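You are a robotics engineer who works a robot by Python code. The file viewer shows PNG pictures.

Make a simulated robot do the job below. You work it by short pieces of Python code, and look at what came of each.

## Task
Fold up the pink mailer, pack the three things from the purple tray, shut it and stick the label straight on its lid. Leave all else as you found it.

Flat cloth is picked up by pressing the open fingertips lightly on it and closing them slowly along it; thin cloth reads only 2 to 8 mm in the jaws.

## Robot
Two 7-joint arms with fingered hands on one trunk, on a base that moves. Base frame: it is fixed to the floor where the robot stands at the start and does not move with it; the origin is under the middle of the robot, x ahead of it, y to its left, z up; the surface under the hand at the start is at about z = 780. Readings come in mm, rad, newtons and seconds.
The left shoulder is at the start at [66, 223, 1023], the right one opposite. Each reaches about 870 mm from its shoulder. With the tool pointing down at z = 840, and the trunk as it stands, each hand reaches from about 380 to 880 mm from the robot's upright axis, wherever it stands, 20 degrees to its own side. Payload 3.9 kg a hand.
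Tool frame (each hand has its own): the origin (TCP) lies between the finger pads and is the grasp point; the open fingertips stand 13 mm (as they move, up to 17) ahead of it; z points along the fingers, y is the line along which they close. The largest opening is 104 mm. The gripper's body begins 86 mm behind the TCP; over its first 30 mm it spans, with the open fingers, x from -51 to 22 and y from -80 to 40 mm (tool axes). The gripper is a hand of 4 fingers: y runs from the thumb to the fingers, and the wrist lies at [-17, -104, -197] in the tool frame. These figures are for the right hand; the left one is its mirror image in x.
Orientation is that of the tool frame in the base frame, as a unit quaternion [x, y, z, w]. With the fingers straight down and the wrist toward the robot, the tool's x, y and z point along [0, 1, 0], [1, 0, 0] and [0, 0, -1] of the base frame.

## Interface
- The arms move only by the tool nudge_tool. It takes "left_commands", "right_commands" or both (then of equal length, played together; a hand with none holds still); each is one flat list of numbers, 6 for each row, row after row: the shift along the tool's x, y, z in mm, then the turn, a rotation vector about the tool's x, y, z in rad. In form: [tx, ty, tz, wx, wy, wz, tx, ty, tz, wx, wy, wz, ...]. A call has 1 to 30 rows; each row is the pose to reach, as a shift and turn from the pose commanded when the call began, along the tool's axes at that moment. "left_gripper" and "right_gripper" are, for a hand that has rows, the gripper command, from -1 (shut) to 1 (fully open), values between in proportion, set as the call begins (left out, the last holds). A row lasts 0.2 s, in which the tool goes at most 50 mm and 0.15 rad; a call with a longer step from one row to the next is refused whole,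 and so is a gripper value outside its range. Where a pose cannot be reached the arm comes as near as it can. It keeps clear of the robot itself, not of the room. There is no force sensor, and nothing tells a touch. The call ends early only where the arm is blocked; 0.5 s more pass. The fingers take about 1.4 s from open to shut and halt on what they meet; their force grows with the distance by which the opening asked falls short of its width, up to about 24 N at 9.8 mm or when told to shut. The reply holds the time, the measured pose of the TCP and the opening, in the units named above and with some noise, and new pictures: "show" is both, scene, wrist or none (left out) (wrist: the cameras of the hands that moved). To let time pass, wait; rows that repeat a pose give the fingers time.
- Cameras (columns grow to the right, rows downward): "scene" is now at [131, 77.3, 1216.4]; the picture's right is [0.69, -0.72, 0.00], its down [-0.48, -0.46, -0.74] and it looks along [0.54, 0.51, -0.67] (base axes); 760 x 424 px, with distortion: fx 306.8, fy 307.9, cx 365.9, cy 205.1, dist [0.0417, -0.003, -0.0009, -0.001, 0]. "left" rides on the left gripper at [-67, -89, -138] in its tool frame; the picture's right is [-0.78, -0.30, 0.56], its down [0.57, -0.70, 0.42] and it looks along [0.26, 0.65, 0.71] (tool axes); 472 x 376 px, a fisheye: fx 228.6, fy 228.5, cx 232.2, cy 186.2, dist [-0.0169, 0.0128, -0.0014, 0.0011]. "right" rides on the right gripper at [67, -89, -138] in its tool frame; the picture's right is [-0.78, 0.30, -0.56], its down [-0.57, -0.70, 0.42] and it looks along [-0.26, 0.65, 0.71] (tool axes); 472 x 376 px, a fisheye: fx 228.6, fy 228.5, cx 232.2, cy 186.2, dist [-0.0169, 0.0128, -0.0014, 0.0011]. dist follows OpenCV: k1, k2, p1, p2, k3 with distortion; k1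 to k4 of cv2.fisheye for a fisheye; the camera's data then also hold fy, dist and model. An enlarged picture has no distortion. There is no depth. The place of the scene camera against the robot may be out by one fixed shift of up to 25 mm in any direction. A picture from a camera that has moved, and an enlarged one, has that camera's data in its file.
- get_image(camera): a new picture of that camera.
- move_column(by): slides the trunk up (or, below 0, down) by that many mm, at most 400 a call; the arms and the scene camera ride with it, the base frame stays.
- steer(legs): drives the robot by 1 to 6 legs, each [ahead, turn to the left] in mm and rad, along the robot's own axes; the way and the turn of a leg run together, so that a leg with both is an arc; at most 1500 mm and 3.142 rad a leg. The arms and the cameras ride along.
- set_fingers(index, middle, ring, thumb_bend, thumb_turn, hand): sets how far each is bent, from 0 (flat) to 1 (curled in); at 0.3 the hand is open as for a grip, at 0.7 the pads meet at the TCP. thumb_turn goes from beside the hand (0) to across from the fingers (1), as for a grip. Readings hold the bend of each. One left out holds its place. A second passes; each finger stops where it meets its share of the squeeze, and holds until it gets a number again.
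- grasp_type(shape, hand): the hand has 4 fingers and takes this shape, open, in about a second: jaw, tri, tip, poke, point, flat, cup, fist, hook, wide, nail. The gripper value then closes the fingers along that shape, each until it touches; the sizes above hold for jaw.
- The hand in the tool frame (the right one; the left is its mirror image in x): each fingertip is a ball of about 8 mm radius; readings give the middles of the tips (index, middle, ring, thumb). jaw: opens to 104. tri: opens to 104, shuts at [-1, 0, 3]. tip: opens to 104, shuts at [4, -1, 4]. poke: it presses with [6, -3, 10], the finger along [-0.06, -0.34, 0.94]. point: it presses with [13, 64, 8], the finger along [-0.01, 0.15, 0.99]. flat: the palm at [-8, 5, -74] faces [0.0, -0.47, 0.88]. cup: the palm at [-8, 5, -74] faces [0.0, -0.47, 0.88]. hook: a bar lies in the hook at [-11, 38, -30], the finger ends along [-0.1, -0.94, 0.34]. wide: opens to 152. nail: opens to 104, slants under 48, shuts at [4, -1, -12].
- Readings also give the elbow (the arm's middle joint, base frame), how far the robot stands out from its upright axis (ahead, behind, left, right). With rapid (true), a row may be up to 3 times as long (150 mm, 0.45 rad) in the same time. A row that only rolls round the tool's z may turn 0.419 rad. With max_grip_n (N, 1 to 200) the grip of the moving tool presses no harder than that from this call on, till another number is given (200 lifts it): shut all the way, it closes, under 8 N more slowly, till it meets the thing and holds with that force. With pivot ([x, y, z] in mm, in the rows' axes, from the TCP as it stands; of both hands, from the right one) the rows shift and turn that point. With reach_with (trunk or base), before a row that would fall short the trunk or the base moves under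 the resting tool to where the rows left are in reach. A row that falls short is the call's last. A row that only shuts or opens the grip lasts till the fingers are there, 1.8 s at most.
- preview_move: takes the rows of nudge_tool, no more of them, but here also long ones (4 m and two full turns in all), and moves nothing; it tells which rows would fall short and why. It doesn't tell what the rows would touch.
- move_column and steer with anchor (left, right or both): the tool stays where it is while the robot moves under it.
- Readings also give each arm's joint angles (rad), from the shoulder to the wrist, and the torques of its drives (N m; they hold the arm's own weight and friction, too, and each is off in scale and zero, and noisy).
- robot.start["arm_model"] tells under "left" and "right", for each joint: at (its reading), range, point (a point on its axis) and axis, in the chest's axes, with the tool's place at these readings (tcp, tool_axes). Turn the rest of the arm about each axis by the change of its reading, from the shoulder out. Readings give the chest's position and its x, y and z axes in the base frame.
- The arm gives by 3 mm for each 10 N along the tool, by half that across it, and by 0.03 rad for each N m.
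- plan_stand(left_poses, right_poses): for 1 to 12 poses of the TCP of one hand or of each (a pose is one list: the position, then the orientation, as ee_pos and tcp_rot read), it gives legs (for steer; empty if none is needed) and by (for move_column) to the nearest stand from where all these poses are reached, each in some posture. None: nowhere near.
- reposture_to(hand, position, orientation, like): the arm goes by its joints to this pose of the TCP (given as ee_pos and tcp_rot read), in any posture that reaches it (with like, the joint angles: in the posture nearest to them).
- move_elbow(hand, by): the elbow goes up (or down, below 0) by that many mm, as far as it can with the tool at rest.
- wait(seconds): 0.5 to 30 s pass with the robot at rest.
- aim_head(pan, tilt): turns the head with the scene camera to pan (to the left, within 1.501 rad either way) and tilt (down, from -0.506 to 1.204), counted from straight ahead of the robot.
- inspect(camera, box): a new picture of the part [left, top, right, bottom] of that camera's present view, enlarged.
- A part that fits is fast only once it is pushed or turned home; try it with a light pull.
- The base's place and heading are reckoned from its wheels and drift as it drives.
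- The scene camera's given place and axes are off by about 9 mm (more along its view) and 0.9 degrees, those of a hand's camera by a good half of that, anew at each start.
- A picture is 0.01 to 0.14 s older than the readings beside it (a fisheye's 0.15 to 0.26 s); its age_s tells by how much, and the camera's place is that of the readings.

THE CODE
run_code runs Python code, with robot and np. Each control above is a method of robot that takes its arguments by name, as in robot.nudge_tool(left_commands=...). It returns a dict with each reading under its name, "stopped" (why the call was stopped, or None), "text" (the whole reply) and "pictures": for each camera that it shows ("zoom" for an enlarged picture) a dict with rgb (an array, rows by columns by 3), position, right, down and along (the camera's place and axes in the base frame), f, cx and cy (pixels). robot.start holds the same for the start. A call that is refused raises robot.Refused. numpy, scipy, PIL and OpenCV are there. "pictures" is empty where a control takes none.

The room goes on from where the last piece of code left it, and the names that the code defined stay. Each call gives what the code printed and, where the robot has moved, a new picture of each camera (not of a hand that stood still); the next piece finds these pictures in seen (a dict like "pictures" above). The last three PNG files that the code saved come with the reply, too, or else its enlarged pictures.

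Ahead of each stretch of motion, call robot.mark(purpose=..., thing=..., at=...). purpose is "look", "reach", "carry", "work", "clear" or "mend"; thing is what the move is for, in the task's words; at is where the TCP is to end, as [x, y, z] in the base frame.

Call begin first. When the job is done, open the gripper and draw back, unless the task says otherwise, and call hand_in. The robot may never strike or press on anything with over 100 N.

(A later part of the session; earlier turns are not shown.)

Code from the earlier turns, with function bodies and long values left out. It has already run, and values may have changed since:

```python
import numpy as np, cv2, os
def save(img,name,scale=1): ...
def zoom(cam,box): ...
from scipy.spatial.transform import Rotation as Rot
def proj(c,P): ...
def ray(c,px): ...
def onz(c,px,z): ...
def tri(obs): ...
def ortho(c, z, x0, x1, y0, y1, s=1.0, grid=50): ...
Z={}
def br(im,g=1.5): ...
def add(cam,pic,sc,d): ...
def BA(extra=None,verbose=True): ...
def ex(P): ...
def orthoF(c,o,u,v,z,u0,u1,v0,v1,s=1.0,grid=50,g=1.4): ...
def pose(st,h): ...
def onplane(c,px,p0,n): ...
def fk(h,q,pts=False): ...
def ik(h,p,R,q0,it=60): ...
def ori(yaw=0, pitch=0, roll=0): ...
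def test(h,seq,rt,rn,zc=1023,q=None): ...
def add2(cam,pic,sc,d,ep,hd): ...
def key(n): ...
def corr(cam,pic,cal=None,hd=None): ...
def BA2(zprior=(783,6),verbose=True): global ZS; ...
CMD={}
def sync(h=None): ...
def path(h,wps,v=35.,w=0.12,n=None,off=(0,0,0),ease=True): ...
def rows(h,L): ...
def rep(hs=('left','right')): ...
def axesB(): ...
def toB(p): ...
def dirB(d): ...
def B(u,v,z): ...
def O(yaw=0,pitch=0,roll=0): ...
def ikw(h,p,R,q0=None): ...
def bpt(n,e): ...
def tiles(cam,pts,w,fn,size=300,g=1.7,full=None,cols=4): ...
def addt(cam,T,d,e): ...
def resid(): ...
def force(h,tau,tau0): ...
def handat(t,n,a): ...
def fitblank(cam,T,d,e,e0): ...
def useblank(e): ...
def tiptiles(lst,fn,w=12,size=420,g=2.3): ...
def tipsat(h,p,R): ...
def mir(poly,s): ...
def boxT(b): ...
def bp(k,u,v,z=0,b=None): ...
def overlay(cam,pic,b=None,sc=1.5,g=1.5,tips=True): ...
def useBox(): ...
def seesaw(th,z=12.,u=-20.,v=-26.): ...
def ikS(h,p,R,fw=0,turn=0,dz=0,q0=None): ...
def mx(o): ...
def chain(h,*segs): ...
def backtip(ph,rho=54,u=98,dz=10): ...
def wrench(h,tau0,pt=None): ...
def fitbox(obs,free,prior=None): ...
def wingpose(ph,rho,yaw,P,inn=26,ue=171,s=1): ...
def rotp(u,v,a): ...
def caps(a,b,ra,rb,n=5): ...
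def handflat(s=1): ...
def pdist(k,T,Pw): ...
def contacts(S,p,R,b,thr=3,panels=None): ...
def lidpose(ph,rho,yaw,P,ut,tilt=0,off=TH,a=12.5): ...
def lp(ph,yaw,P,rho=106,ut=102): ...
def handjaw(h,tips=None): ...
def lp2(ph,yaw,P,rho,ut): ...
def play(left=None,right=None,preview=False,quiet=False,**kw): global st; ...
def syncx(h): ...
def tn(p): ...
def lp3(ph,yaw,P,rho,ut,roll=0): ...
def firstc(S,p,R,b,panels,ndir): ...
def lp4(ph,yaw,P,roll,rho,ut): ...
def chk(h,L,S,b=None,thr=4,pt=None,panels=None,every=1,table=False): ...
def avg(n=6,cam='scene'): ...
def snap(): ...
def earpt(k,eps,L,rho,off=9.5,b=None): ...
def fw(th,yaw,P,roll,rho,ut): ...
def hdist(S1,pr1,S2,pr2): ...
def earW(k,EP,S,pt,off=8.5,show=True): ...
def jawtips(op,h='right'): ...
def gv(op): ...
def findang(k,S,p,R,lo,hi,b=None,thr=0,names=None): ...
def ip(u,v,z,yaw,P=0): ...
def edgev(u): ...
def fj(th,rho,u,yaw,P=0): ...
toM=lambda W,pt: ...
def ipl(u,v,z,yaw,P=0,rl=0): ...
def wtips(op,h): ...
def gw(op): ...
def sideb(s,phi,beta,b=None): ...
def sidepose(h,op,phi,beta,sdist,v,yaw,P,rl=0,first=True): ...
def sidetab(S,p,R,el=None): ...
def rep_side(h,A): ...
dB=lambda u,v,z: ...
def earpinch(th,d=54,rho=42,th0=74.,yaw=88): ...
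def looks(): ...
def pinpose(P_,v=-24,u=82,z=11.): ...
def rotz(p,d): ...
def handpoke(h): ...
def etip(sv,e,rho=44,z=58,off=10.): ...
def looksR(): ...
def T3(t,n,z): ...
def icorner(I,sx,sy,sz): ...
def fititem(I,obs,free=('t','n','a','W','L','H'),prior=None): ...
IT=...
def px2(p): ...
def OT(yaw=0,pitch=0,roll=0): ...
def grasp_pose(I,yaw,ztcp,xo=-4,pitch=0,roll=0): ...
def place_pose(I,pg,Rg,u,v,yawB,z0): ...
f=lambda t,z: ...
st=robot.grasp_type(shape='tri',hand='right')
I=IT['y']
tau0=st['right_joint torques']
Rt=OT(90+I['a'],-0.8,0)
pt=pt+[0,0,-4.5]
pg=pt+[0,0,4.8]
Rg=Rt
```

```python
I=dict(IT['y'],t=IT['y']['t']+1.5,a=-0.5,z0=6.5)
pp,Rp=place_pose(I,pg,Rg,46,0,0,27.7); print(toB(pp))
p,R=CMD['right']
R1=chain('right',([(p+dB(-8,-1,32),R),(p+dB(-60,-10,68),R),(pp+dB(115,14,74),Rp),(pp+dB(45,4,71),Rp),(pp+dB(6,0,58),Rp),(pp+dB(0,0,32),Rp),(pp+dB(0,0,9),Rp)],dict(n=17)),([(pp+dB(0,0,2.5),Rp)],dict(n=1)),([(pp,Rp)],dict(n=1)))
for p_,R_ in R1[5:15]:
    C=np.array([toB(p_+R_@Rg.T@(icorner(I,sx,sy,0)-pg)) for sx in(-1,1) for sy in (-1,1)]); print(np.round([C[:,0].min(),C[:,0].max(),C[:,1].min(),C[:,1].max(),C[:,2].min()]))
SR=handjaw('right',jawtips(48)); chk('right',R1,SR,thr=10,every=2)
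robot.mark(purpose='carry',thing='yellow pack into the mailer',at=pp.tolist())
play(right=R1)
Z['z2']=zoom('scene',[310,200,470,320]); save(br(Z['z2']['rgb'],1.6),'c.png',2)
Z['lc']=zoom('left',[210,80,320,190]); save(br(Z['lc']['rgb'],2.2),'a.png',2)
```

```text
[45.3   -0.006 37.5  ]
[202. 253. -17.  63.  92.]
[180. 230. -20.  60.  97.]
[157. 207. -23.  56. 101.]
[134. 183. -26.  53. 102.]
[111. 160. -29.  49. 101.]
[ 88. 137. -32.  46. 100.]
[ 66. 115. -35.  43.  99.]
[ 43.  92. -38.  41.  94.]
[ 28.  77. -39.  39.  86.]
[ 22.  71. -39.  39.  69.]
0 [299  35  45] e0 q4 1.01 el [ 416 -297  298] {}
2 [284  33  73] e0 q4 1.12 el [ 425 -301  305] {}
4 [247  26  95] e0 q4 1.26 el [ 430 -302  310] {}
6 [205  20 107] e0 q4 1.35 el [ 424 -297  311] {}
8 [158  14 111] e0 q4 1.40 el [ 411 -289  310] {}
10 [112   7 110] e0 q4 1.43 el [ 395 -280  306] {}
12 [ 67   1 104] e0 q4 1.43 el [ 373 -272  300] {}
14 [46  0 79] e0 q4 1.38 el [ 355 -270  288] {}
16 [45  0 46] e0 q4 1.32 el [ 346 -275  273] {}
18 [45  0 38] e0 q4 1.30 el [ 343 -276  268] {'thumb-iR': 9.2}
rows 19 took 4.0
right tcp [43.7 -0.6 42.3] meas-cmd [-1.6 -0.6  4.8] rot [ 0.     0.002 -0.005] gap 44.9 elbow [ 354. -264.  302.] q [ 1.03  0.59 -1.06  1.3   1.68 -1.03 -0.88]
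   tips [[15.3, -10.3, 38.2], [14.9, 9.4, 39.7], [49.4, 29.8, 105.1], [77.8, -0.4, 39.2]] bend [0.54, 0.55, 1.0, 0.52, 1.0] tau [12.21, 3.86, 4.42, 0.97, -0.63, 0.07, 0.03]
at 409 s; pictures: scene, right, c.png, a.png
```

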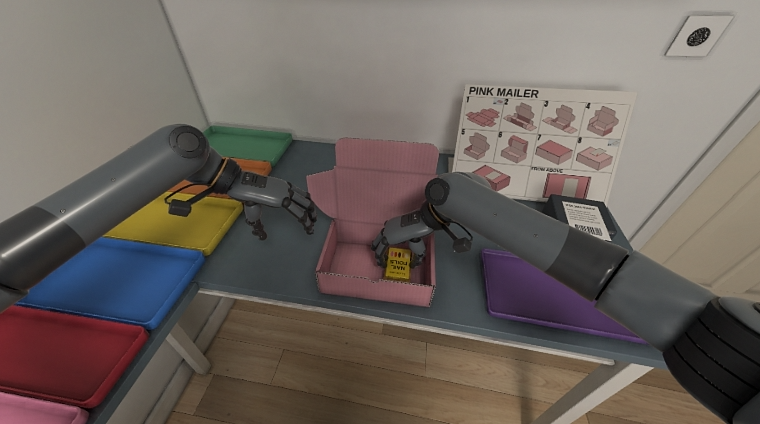

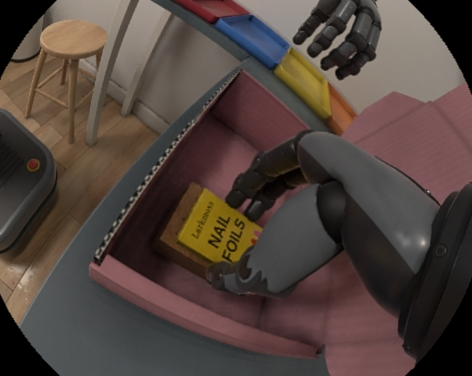

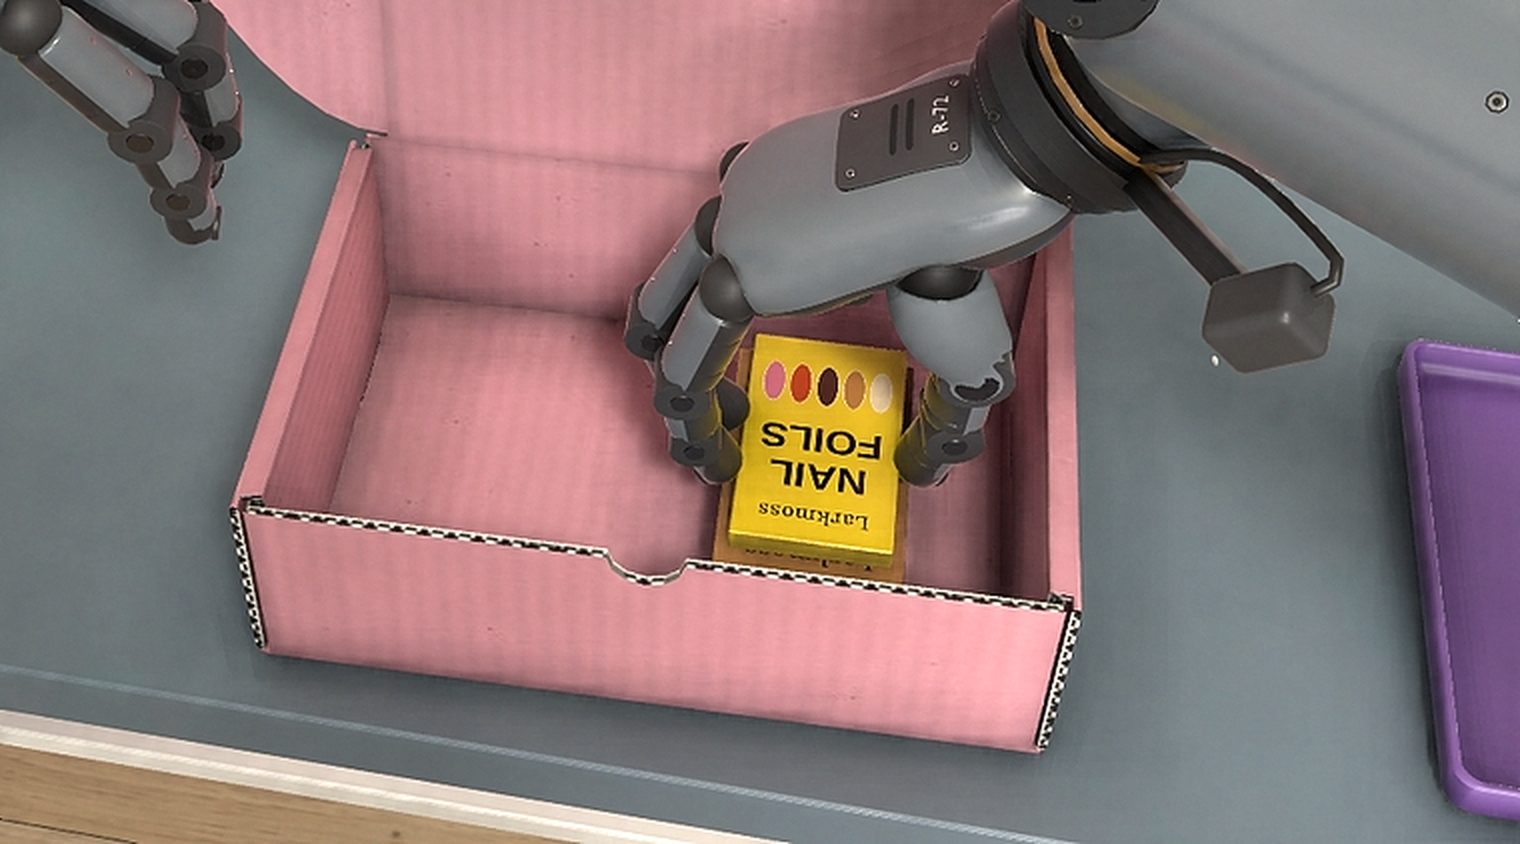

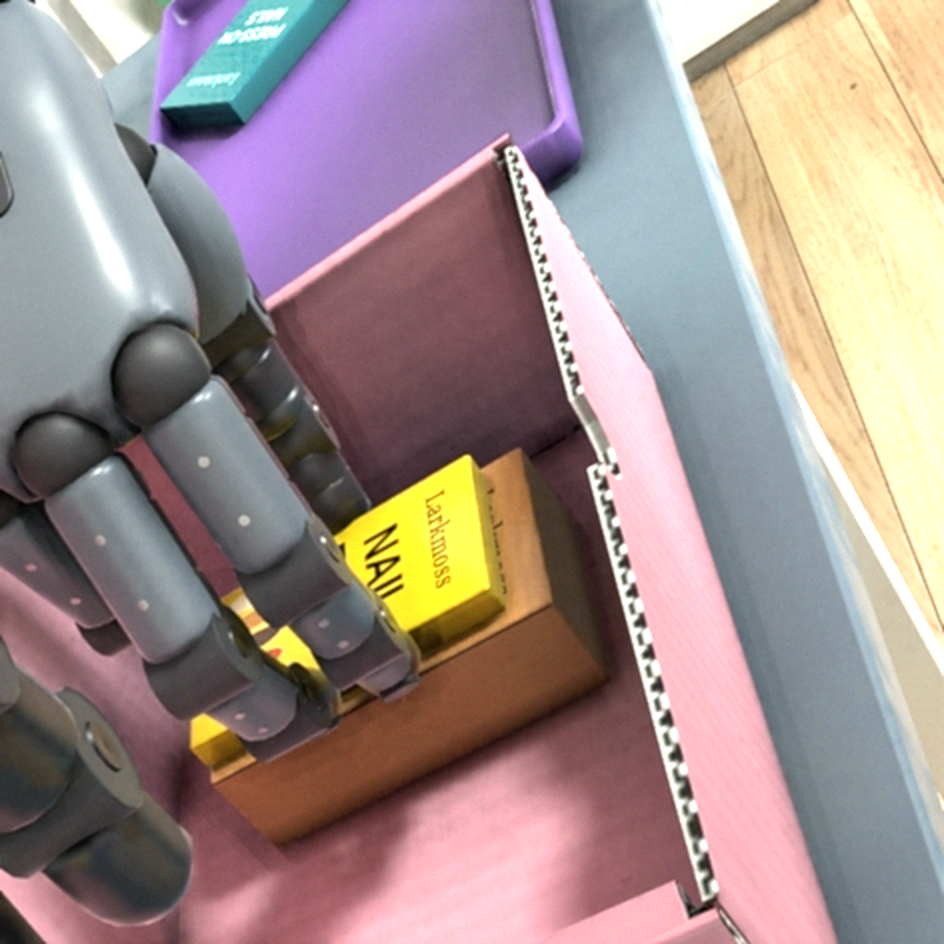

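```python
IT['t'].update(z0=6.5)
J3=dict(IT['t']); fititem(J3,[('scene',Z['lb2'],2,{(-1,1,1):(641,537),(-1,1,0):(633,555),(-1,-1,1):(952,775),(-1,-1,0):(937,795),(1,-1,1):(1048,697)})])
J2=dict(IT['t']); fititem(J2,[('right',Z['o1'],2,{(-1,1,1):(523,566),(1,1,1):(603,658),(-1,-1,1):(353,898),(-1,-1,0):(338,888),(-1,1,0):(503,566)})])
IT['t'].update(t=191,n=439.5,a=40.0,W=55,L=108,H=11)
I=IT['t']; Rg=OT(I['a']-90,-0.8,0); pg=T3(I['t'],I['n'],17)
p,R=CMD['right']
R1=chain('right',([(p+dB(0,0,40),R),(p+dB(10,-2,68),R),(p+dB(80,-6,82),O(72,0)),(p+dB(190,-6,80),O(35,0)),(p+dB(310,0,66),O(-8,0)),(pg+dB(-35,-3,62),OT(-42,0)),(pg+[0,0,32],Rg)],dict(n=23)))
SR=handjaw('right',jawtips(72)); chk('right',R1,SR,thr=10,every=2)
q=None
for p_,R_ in R1[::2]+[(pg,Rg)]:
    q,e,er,el=ikw('right',p_,R_,q); print(np.round(q,2),round(e,1))
play(right=R1+[(pg,Rg)],preview=True)
```

```text
{'t': 189.3, 'n': 442.7, 'a': 40.4, 'W': 57.5, 'L': 109.1, 'H': 10.3, 'z0': 6.5} rms 0.59
{'t': 194.7, 'n': 436.8, 'a': 39.4, 'W': 52.8, 'L': 105.7, 'H': 10.5, 'z0': 6.5} rms 1.27
0 [45  0 63] e0 q4 1.34 el [ 350 -272  288] {'thumb-tR': 9.0, 'thumb-iR': 6.8}
2 [ 62  -3 109] e0 q4 1.47 el [ 375 -276  303] {}
4 [112  -6 119] e0 q4 1.65 el [ 424 -302  309] {}
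6 [159  -7 119] e0 q4 1.79 el [ 461 -332  316] {}
8 [204  -7 118] e0 q4 1.89 el [ 487 -359  325] {}
10 [249  -6 117] e0 q4 1.94 el [ 506 -384  334] {}
12 [295  -4 113] e0 q4 1.96 el [ 517 -402  340] {}
14 [338  -2 106] e0 q4 1.95 el [ 522 -411  343] {}
16 [375   3 100] e0 q4 1.90 el [ 522 -410  345] {}
18 [405   8  92] e0 q4 1.84 el [ 518 -402  344] {}
20 [436  14  81] e0 q4 1.75 el [ 513 -393  341] {}
22 [475  17  49] e0 q4 1.60 el [ 504 -389  319] {}
[ 0.98  0.56 -0.92  1.34  1.57 -1.14 -0.85] 0.0
[ 0.99  0.66 -0.88  1.47  1.58 -1.18 -0.74] 0.0
[ 0.9   0.84 -0.86  1.65  1.51 -1.09 -0.5 ] 0.0
[ 0.82  0.98 -0.84  1.79  1.4  -1.   -0.24] 0.0
[ 0.74  1.11 -0.84  1.89  1.24 -0.92  0.06] 0.0
[ 0.66  1.2  -0.83  1.94  1.06 -0.89  0.39] 0.0
[ 0.6   1.26 -0.82  1.96  0.88 -0.91  0.7 ] 0.0
[ 0.56  1.29 -0.82  1.95  0.75 -0.97  0.98] 0.0
[ 0.56  1.29 -0.84  1.9   0.67 -1.06  1.21] 0.0
[ 0.6   1.27 -0.89  1.84  0.64 -1.16  1.41] 0.0
[ 0.64  1.25 -0.94  1.74  0.63 -1.23  1.56] 0.0
[ 0.61  1.18 -0.94  1.6   0.58 -1.24  1.65] 0.0
[ 0.56  1.09 -0.9   1.52  0.5  -1.21  1.63] 0.0
24 rows; every row is in reach
at 409 s; pictures: scene
```

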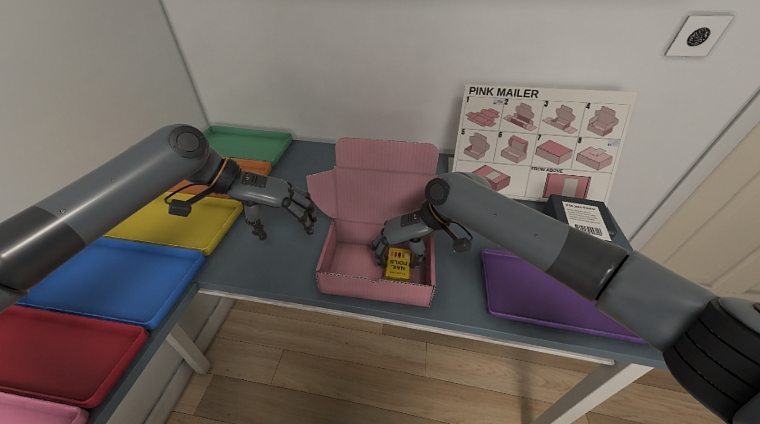

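```python
robot.mark(purpose='clear',thing='yellow pack',at=(p+dB(0,0,40)).tolist())
play(right=[(p+dB(0,0,5),R)],right_gripper=gv(70),max_grip_n=200,quiet=True)
R1=path('right',[(p+dB(0,0,40),R),(p+dB(10,-2,68),R),(p+dB(80,-6,82),O(72,0)),(p+dB(190,-6,80),O(35,0)),(p+dB(310,0,66),O(-8,0)),(pg+dB(-35,-3,62),OT(-42,0)),(pg+[0,0,30],Rg)],v=38,w=0.14)
print(len(R1),max(Rot.from_matrix(a[1].T@b[1]).magnitude() for a,b in zip(R1[:-1],R1[1:])))
robot.mark(purpose='reach',thing='teal box in the purple tray',at=pg.tolist())
play(right=R1)
Z['o1']=zoom('right',[110,130,330,350]); save(br(Z['o1']['rgb'],1.8),'a.png',2)
Z['z2']=zoom('scene',[310,200,470,320]); save(br(Z['z2']['rgb'],1.6),'c.png',2)
```

```text
23 0.14026952615443564
rows 23 took 5.5
right tcp [476.7  14.1  48.5] meas-cmd [ 1.8 -3.1  1.5] rot [-0.002 -0.004 -0.001] gap 70.0 elbow [ 506. -393.  322.] q [ 0.62  1.21 -0.97  1.62  0.59 -1.23  1.67]
   tips [[503.0, 49.6, 44.8], [516.3, 31.9, 45.4], [488.5, -14.2, 102.1], [442.8, -14.0, 44.8]] bend [0.43, 0.43, 0.95, 0.44, 0.99] tau [13.28, 9.88, 8.52, 1.06, -1.35, -0.05, 0.15]
at 415 s; pictures: scene, right, a.png, c.png
```

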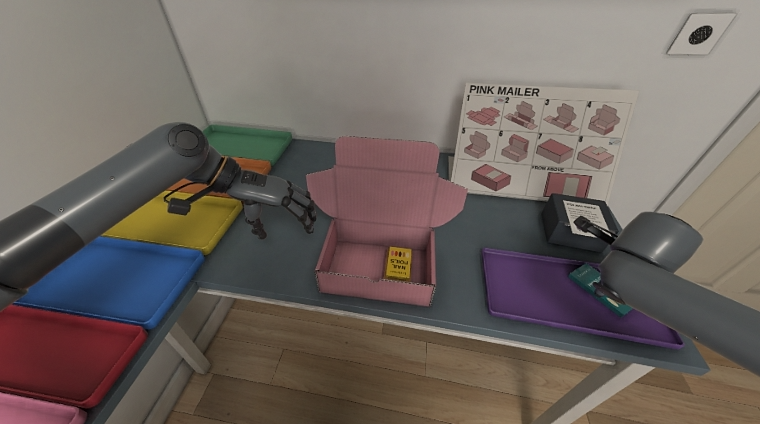

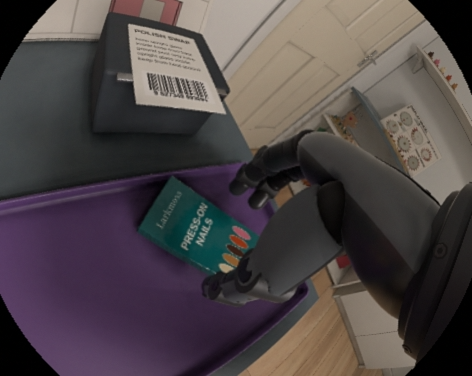

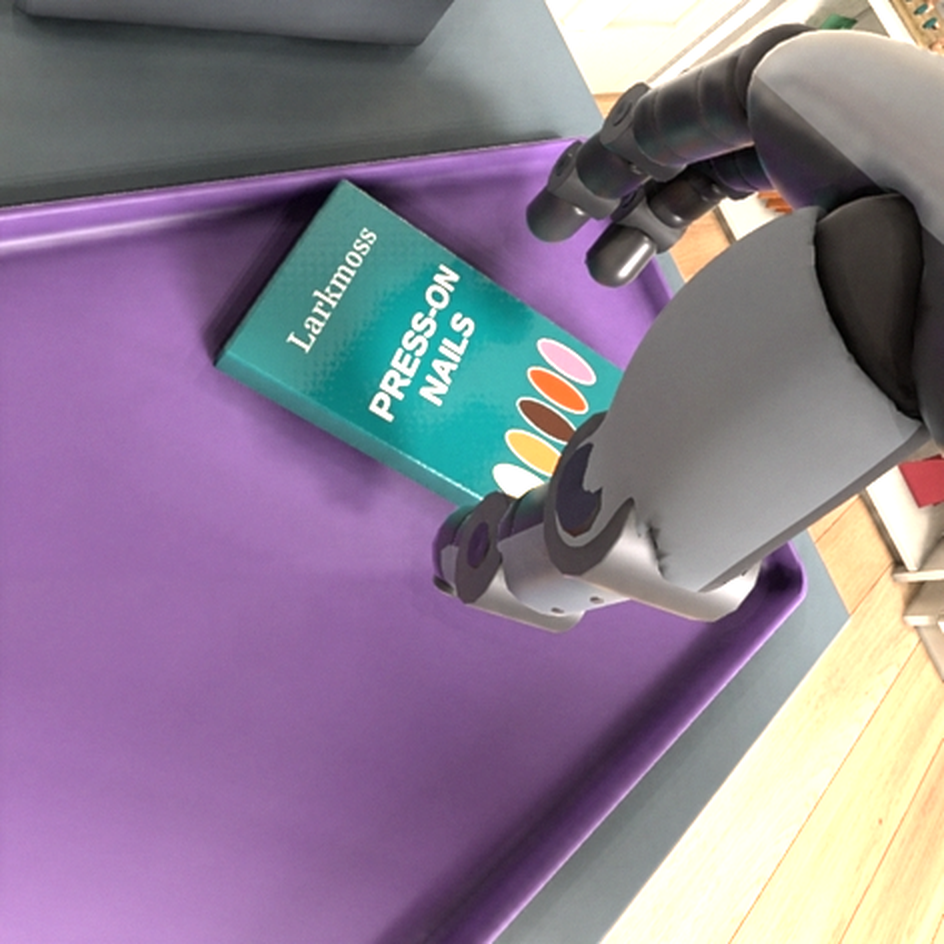

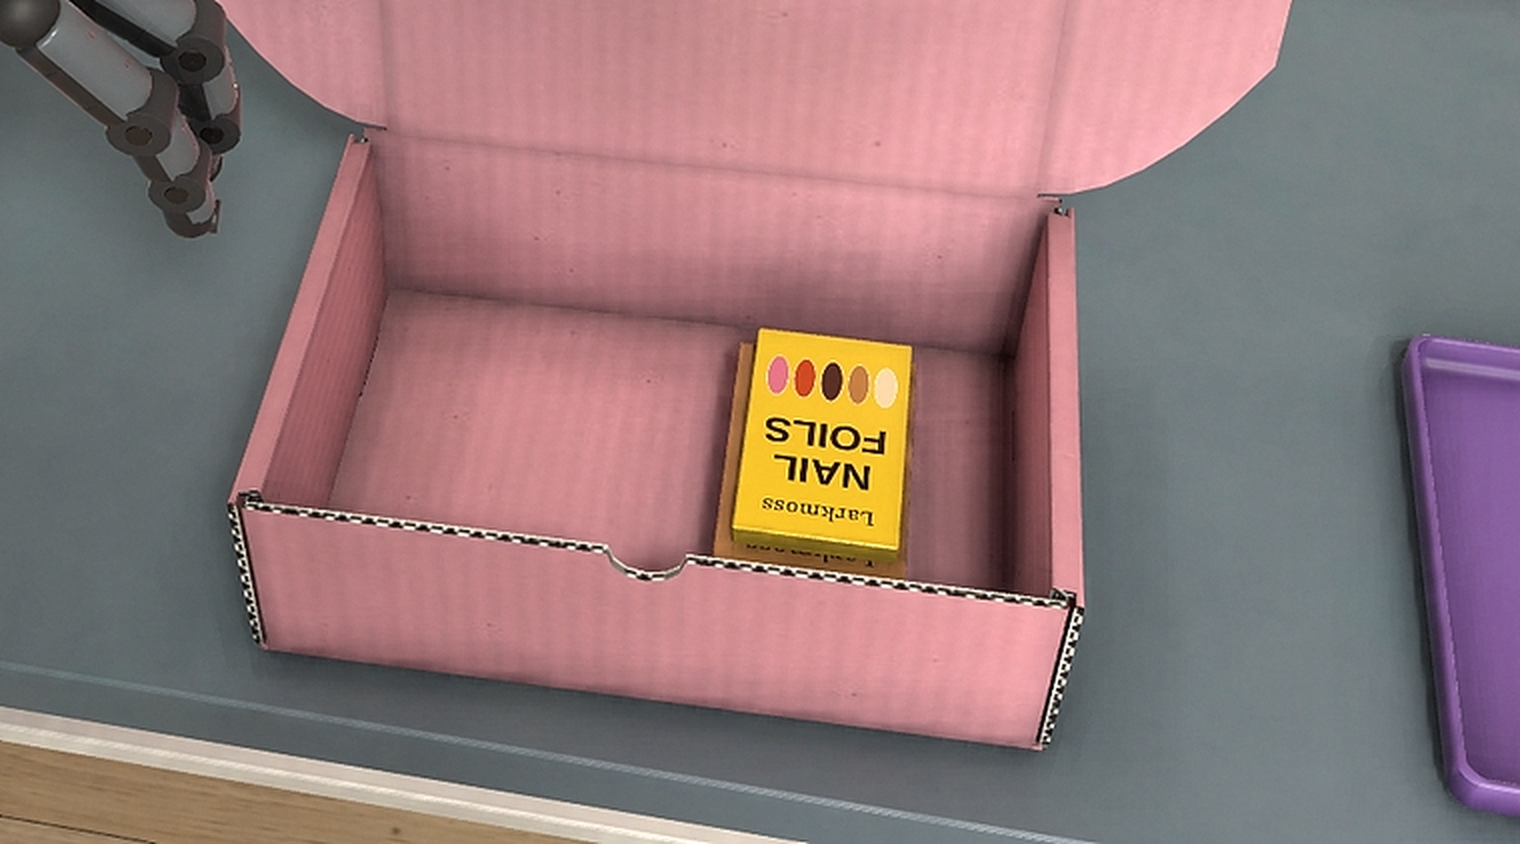

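```python
J2=dict(IT['t']); fititem(J2,[('right',Z['o1'],2,{(-1,1,1):(225,354),(1,1,1):(346,180),(-1,1,0):(214,366)})],prior={'L':0.1,'H':1})
Z['lb3']=zoom('right',[85,5,240,145]); save(br(Z['lb3']['rgb'],1.5),'a.png',2)
Z['lb4']=zoom('scene',[535,165,625,255]); save(br(Z['lb4']['rgb'],1.3),'c.png',2)
Z['cd']=zoom('right',[90,0,210,40]); save(br(Z['cd']['rgb'],1.5),'b.png',2)
```

```text
{'t': 187.8, 'n': 444.3, 'a': 39.6, 'W': 57.6, 'L': 108.0, 'H': 10.9, 'z0': 6.5} rms 0.14
at 415 s; pictures: a.png, c.png, b.png
```

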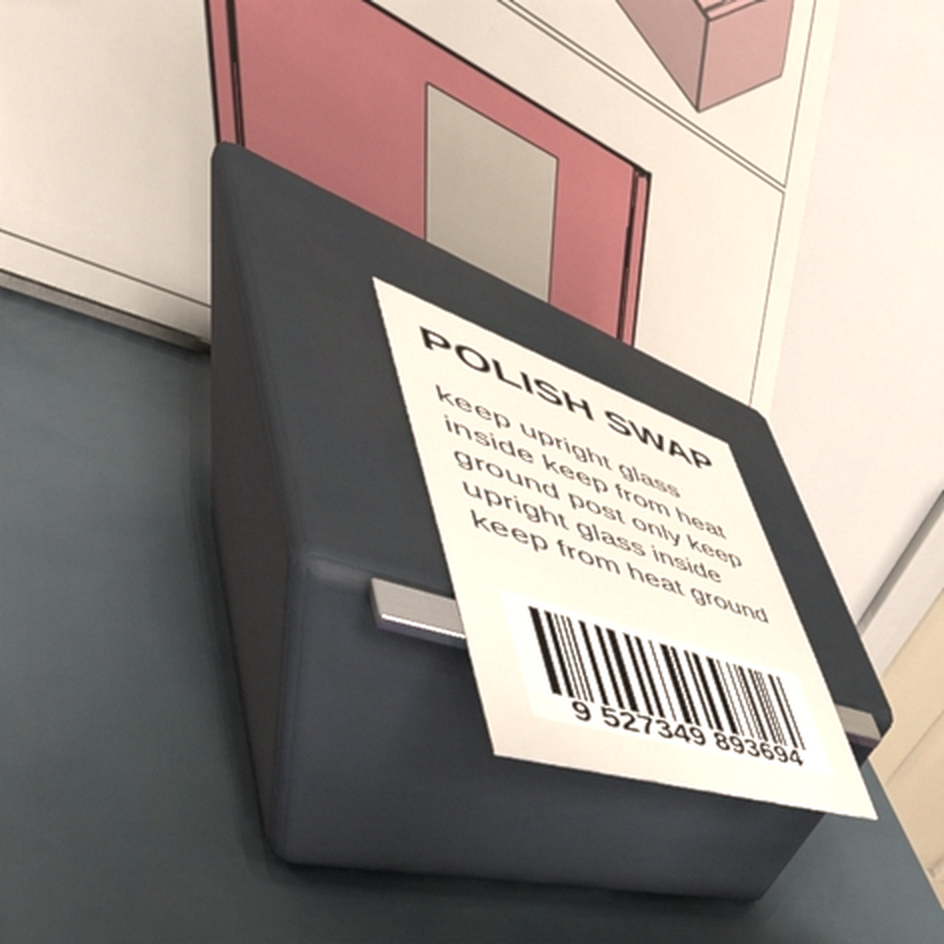

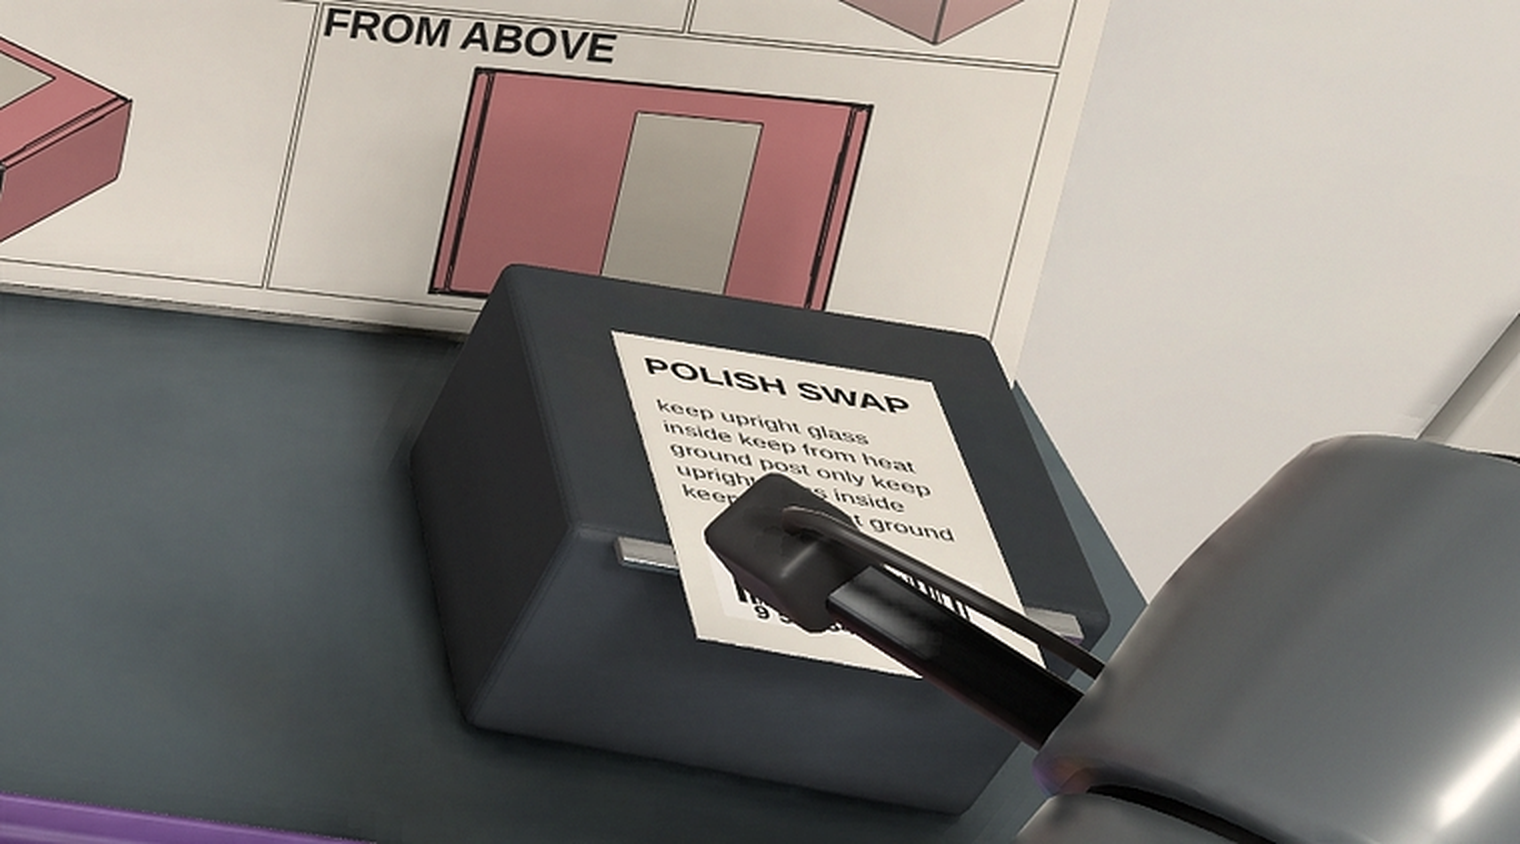

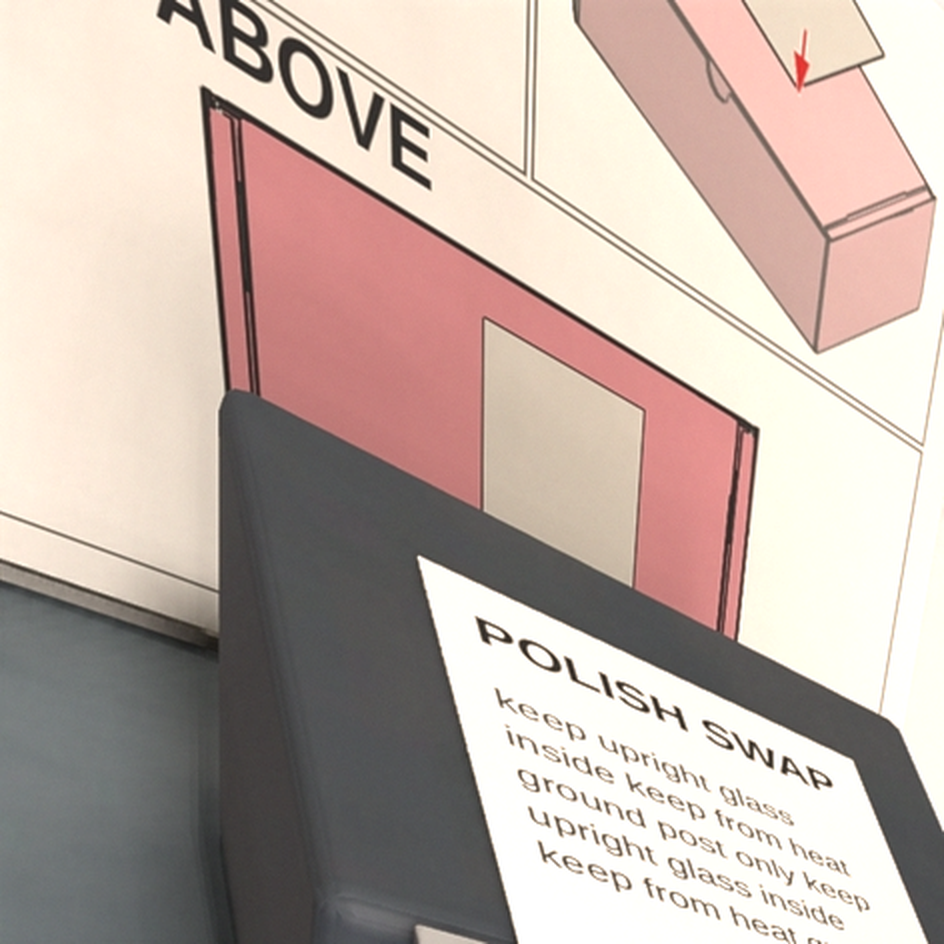

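```python
IT['t'].update(t=188.7,n=443.3,a=39.8,W=57.5,L=108.5,H=11)
I=IT['t']; Rg=OT(I['a']-90,-0.5,0); pg=T3(I['t']-1,I['n']+1.5,15.0)
robot.mark(purpose='reach',thing='teal box in the purple tray',at=pg.tolist())
play(right=[(pg+[0,0,20],Rg),(pg+[0,0,9],Rg),(pg+[0,0,3],Rg),(pg,Rg)],right_gripper=gv(74))
play(right=[(pg,Rg)],right_gripper=-1,max_grip_n=8)
Z['o2']=zoom('right',[130,140,320,330]); save(br(Z['o2']['rgb'],1.7),'a.png',2)
```

```text
rows 4 took 1.1
right tcp [472.1  22.1  15.1] meas-cmd [ 0.4 -0.5  0.1] rot [-0.001 -0.005 -0.007] gap 73.9 elbow [ 494. -382.  306.] q [ 0.63  1.13 -1.01  1.52  0.55 -1.19  1.69]
   tips [[500.9, 58.9, 11.6], [512.9, 40.5, 11.6], [483.8, -6.2, 68.7], [435.7, -6.9, 11.4]] bend [0.41, 0.42, 0.95, 0.42, 0.99] tau [12.18, 8.39, 7.56, 1.51, -1.05, 0.02, 0.13]
rows 1 took 0.7
right tcp [472.   21.1  16.4] meas-cmd [ 0.2 -1.5  1.4] rot [-0.001 -0.003 -0.007] gap 62.2 elbow [ 494. -382.  306.] q [ 0.63  1.13 -1.01  1.52  0.55 -1.19  1.69]
   tips [[496.5, 54.2, 12.6], [506.8, 35.6, 12.7], [483.8, -7.2, 70.0], [440.0, -2.9, 13.3]] bend [0.45, 0.47, 0.95, 0.47, 1.0] tau [12.24, 9.7, 7.5, 0.81, -1.01, -0.19, 0.1]
at 417 s; pictures: scene, right, a.png
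```

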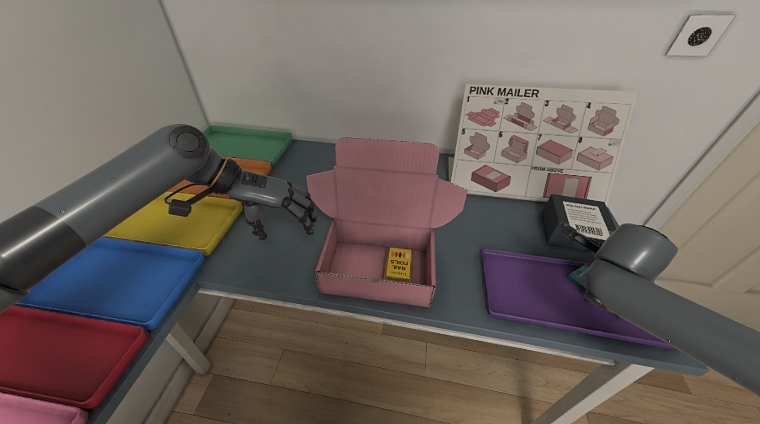

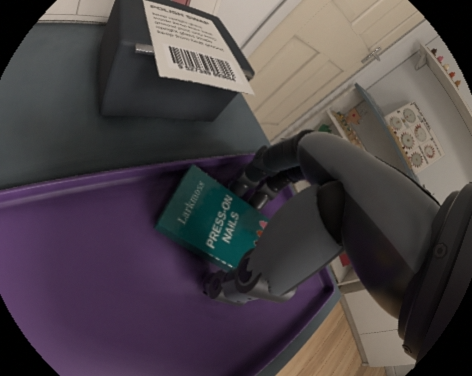

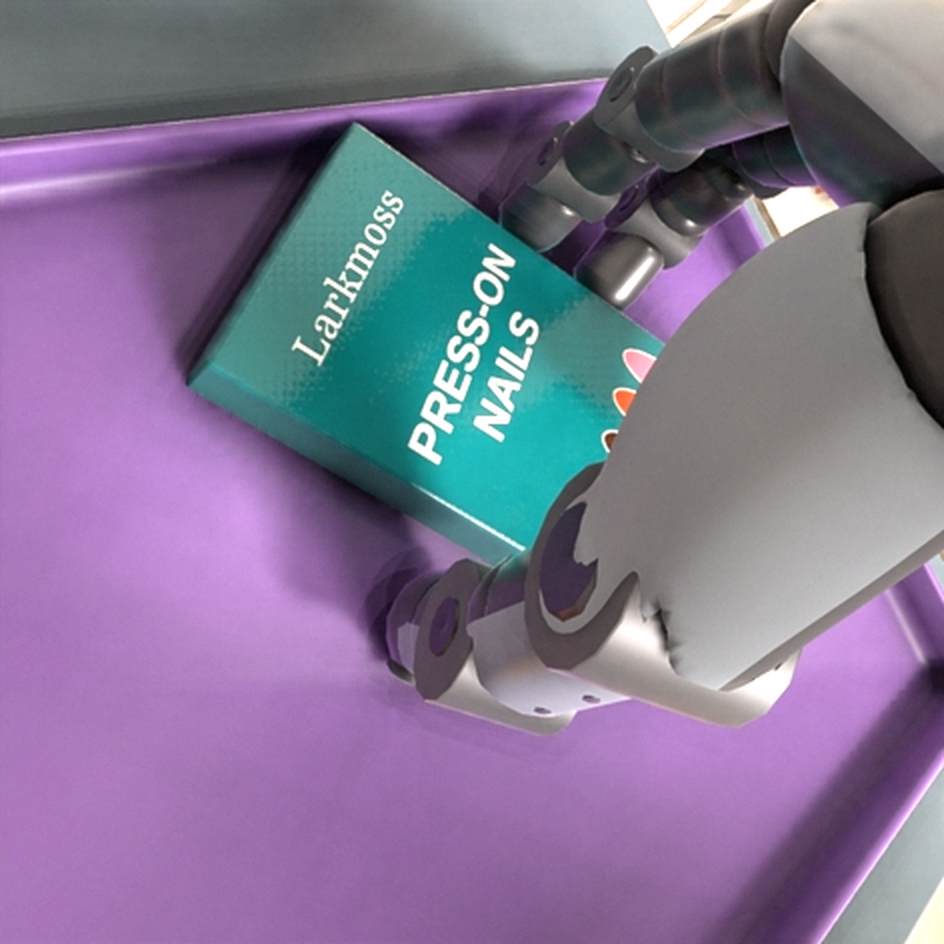

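```python
pg=pg+[0,0,2.3]
play(right=[(pg,Rg),(pg,Rg)],right_gripper=-1,max_grip_n=10)
Z['o2']=zoom('right',[130,140,320,330]); save(br(Z['o2']['rgb'],1.7),'a.png',2)
```

```text
rows 2 took 0.9
right tcp [472.7  21.3  17. ] meas-cmd [ 1.  -1.3 -0.3] rot [-0.001 -0.006 -0.007] gap 56.5 elbow [ 497. -381.  308.] q [ 0.63  1.13 -1.01  1.52  0.55 -1.19  1.69]
   tips [[491.8, 50.3, 13.7], [505.6, 34.0, 13.2], [484.3, -7.0, 70.6], [441.6, -2.1, 12.4]] bend [0.5, 0.5, 0.95, 0.47, 1.0] tau [13.09, 9.01, 7.8, 1.5, -1.44, 0.0, 0.25]
at 418 s; pictures: scene, right, a.png
```

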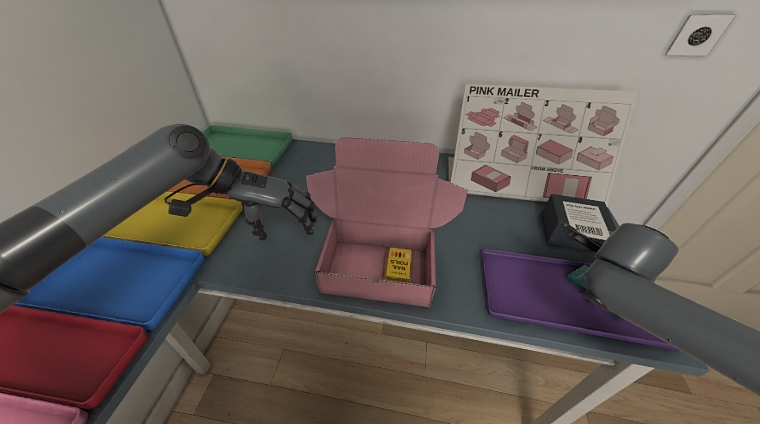

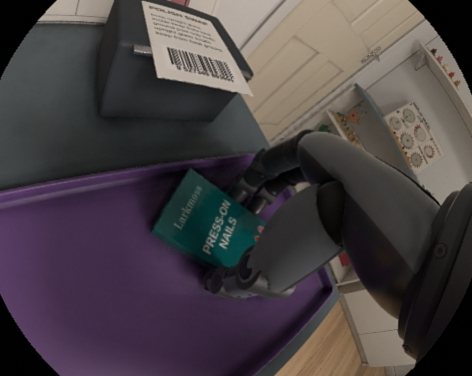

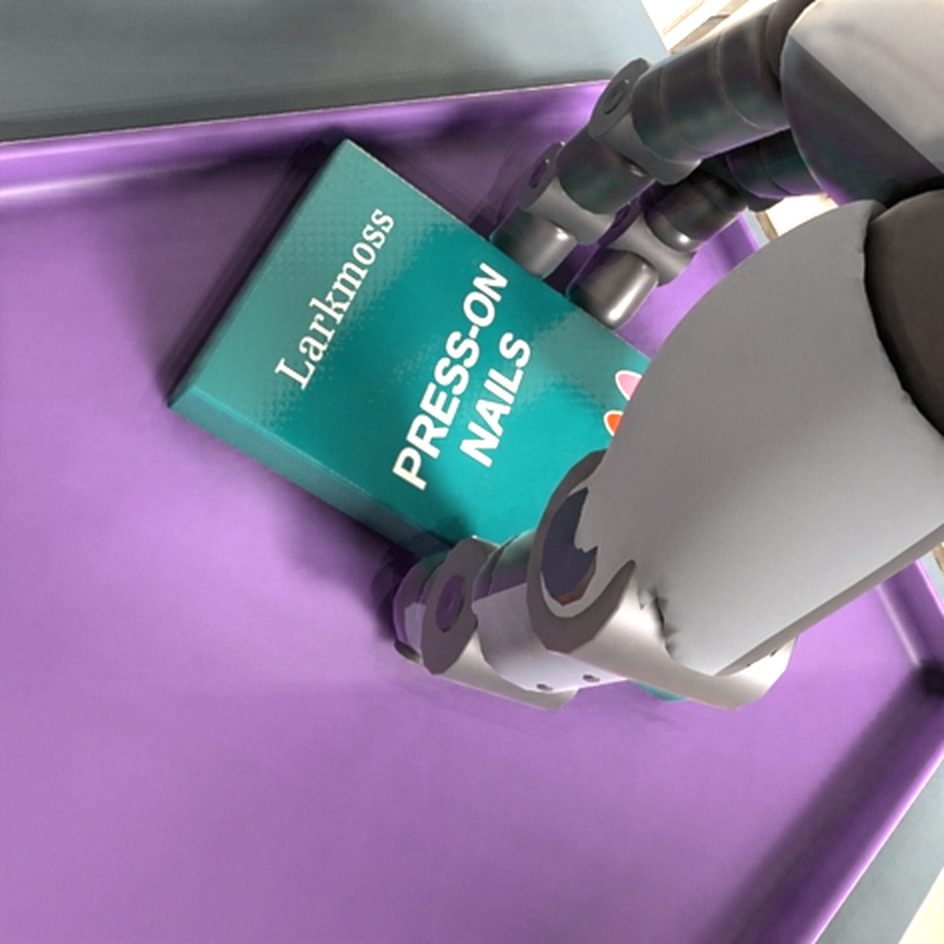

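```python
J2=dict(IT['t']); fititem(J2,[('right',Z['o2'],2,{(-1,1,1):(183,396),(1,1,1):(348,140),(-1,1,0):(169,407)})],prior={'L':0.1,'H':1})
I=dict(J2); pgm,Rgm=pose(st,'right')
print('item centre in tool',Rgm.T@(T3(I['t'],I['n'],6.5)-pgm))
pp,Rp=place_pose(I,pgm,Rgm,-43,4,90,3.2); print(toB(pp),dirB(Rp[:,1]))
p,R=CMD['right']
R1=path('right',[(p+dB(-3,-3,28),R),(p+dB(-60,-15,72),OT(-42,0)),(pp+dB(330,-5,102),O(-25,0)),(pp+dB(190,-5,102),O(-8,0)),(pp+dB(60,-2,97),Rp),(pp+dB(12,0,80),Rp),(pp+dB(0,0,46),Rp)],v=38,w=0.13)
print(len(R1))
for p_,R_ in R1[5:]:
    C=np.array([toB(p_+R_@Rgm.T@(icorner(I,sx,sy,0)-pgm)) for sx in(-1,1) for sy in (-1,1)]); print(np.round([C[:,0].min(),C[:,0].max(),C[:,1].min(),C[:,1].max(),C[:,2].min()]))
SR=handjaw('right',jawtips(66)); chk('right',R1+[(pp,Rp)],SR,thr=10,every=2)
play(right=R1+[(pp,Rp)],preview=True)
```

```text
{'t': 185.2, 'n': 441.2, 'a': 39.0, 'W': 59.0, 'L': 108.5, 'H': 10.6, 'z0': 6.5} rms 0.5
item centre in tool [ 0.483 -4.317 10.441]
[-42.598   8.18   13.7  ] [-0.008  1.     0.013]
18
[272. 395. -54.  54. 100.]
[235. 358. -51.  51. 104.]
[198. 321. -49.  47. 105.]
[161. 282. -46.  43. 105.]
[124. 243. -42.  40. 105.]
[ 88. 204. -38.  36. 105.]
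[ 53. 167. -36.  35. 104.]
[ 18. 130. -33.  33. 103.]
[-14.  96. -30.  32. 102.]
[-44.  64. -27.  32.  99.]
[-75.  34. -26.  33.  90.]
[-91.  18. -25.  34.  75.]
[-97.  11. -25.  33.  49.]
0 [469  20  42] e0 q4 1.58 el [ 501 -385  313] {}
2 [432  11  80] e0 q4 1.76 el [ 512 -388  339] {}
4 [371   5 103] e0 q4 1.90 el [ 511 -379  356] {}
6 [299   3 115] e0 q4 1.97 el [ 498 -357  358] {}
8 [223   3 116] e0 q4 1.97 el [ 473 -329  350] {}
10 [147   3 116] e0 q4 1.93 el [ 439 -298  342] {}
12 [ 75   5 114] e0 q4 1.83 el [ 392 -269  335] {}
14 [ 10   6 110] e0 q4 1.70 el [ 343 -251  329] {}
16 [-36   8  85] e0 q4 1.53 el [ 296 -248  307] {}
18 [-43   8  14] e0 q4 1.34 el [ 273 -276  250] {'index-floor': -4.2, 'middle-Bk': 5.2, 'middle-floor': -4.8, 'ring-floor': -0.7, 'thumb-floor': -4.6}
19 rows; every row is in reach
at 418 s; pictures: scene
```

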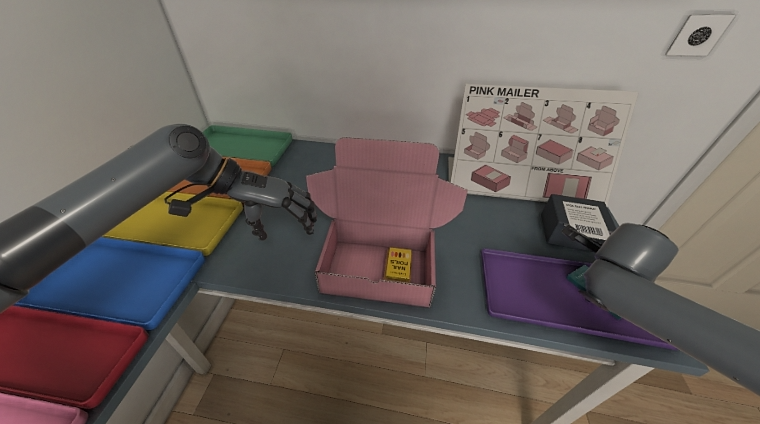

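```python
pp=pp+dB(0,-4,0)
R1=path('right',[(p+dB(-3,-3,28),R),(p+dB(-60,-15,72),OT(-42,0)),(pp+dB(330,-5,102),O(-25,0)),(pp+dB(190,-5,102),O(-8,0)),(pp+dB(60,-2,97),Rp),(pp+dB(12,0,80),Rp),(pp+dB(0,0,44),Rp)],n=20)
robot.mark(purpose='carry',thing='teal box into the mailer',at=pp.tolist())
play(right=R1)
Z['o3']=zoom('right',[100,110,350,360]); save(br(Z['o3']['rgb'],2.0),'a.png',2)
Z['z2']=zoom('scene',[310,200,470,320]); save(br(Z['z2']['rgb'],1.6),'c.png',2)
Z['lc']=zoom('left',[190,80,330,230]); save(br(Z['lc']['rgb'],2.2),'b.png',2)
```

```text
rows 20 took 4.6
right tcp [-41.3   4.7  56. ] meas-cmd [ 1.3  0.5 -1.7] rot [-0.004 -0.001 -0.005] gap 51.3 elbow [ 286. -260.  276.] q [ 1.05  0.36 -1.31  1.47  0.45 -1.31  1.45]
   tips [[-52.4, 37.6, 52.5], [-30.3, 38.5, 52.6], [-12.1, -0.7, 121.2], [-40.7, -31.1, 52.8]] bend [0.51, 0.51, 1.0, 0.49, 1.0] tau [15.59, 1.41, 7.78, 3.1, -1.61, 0.14, 0.23]
at 423 s; pictures: scene, right, a.png, c.png, b.png
```

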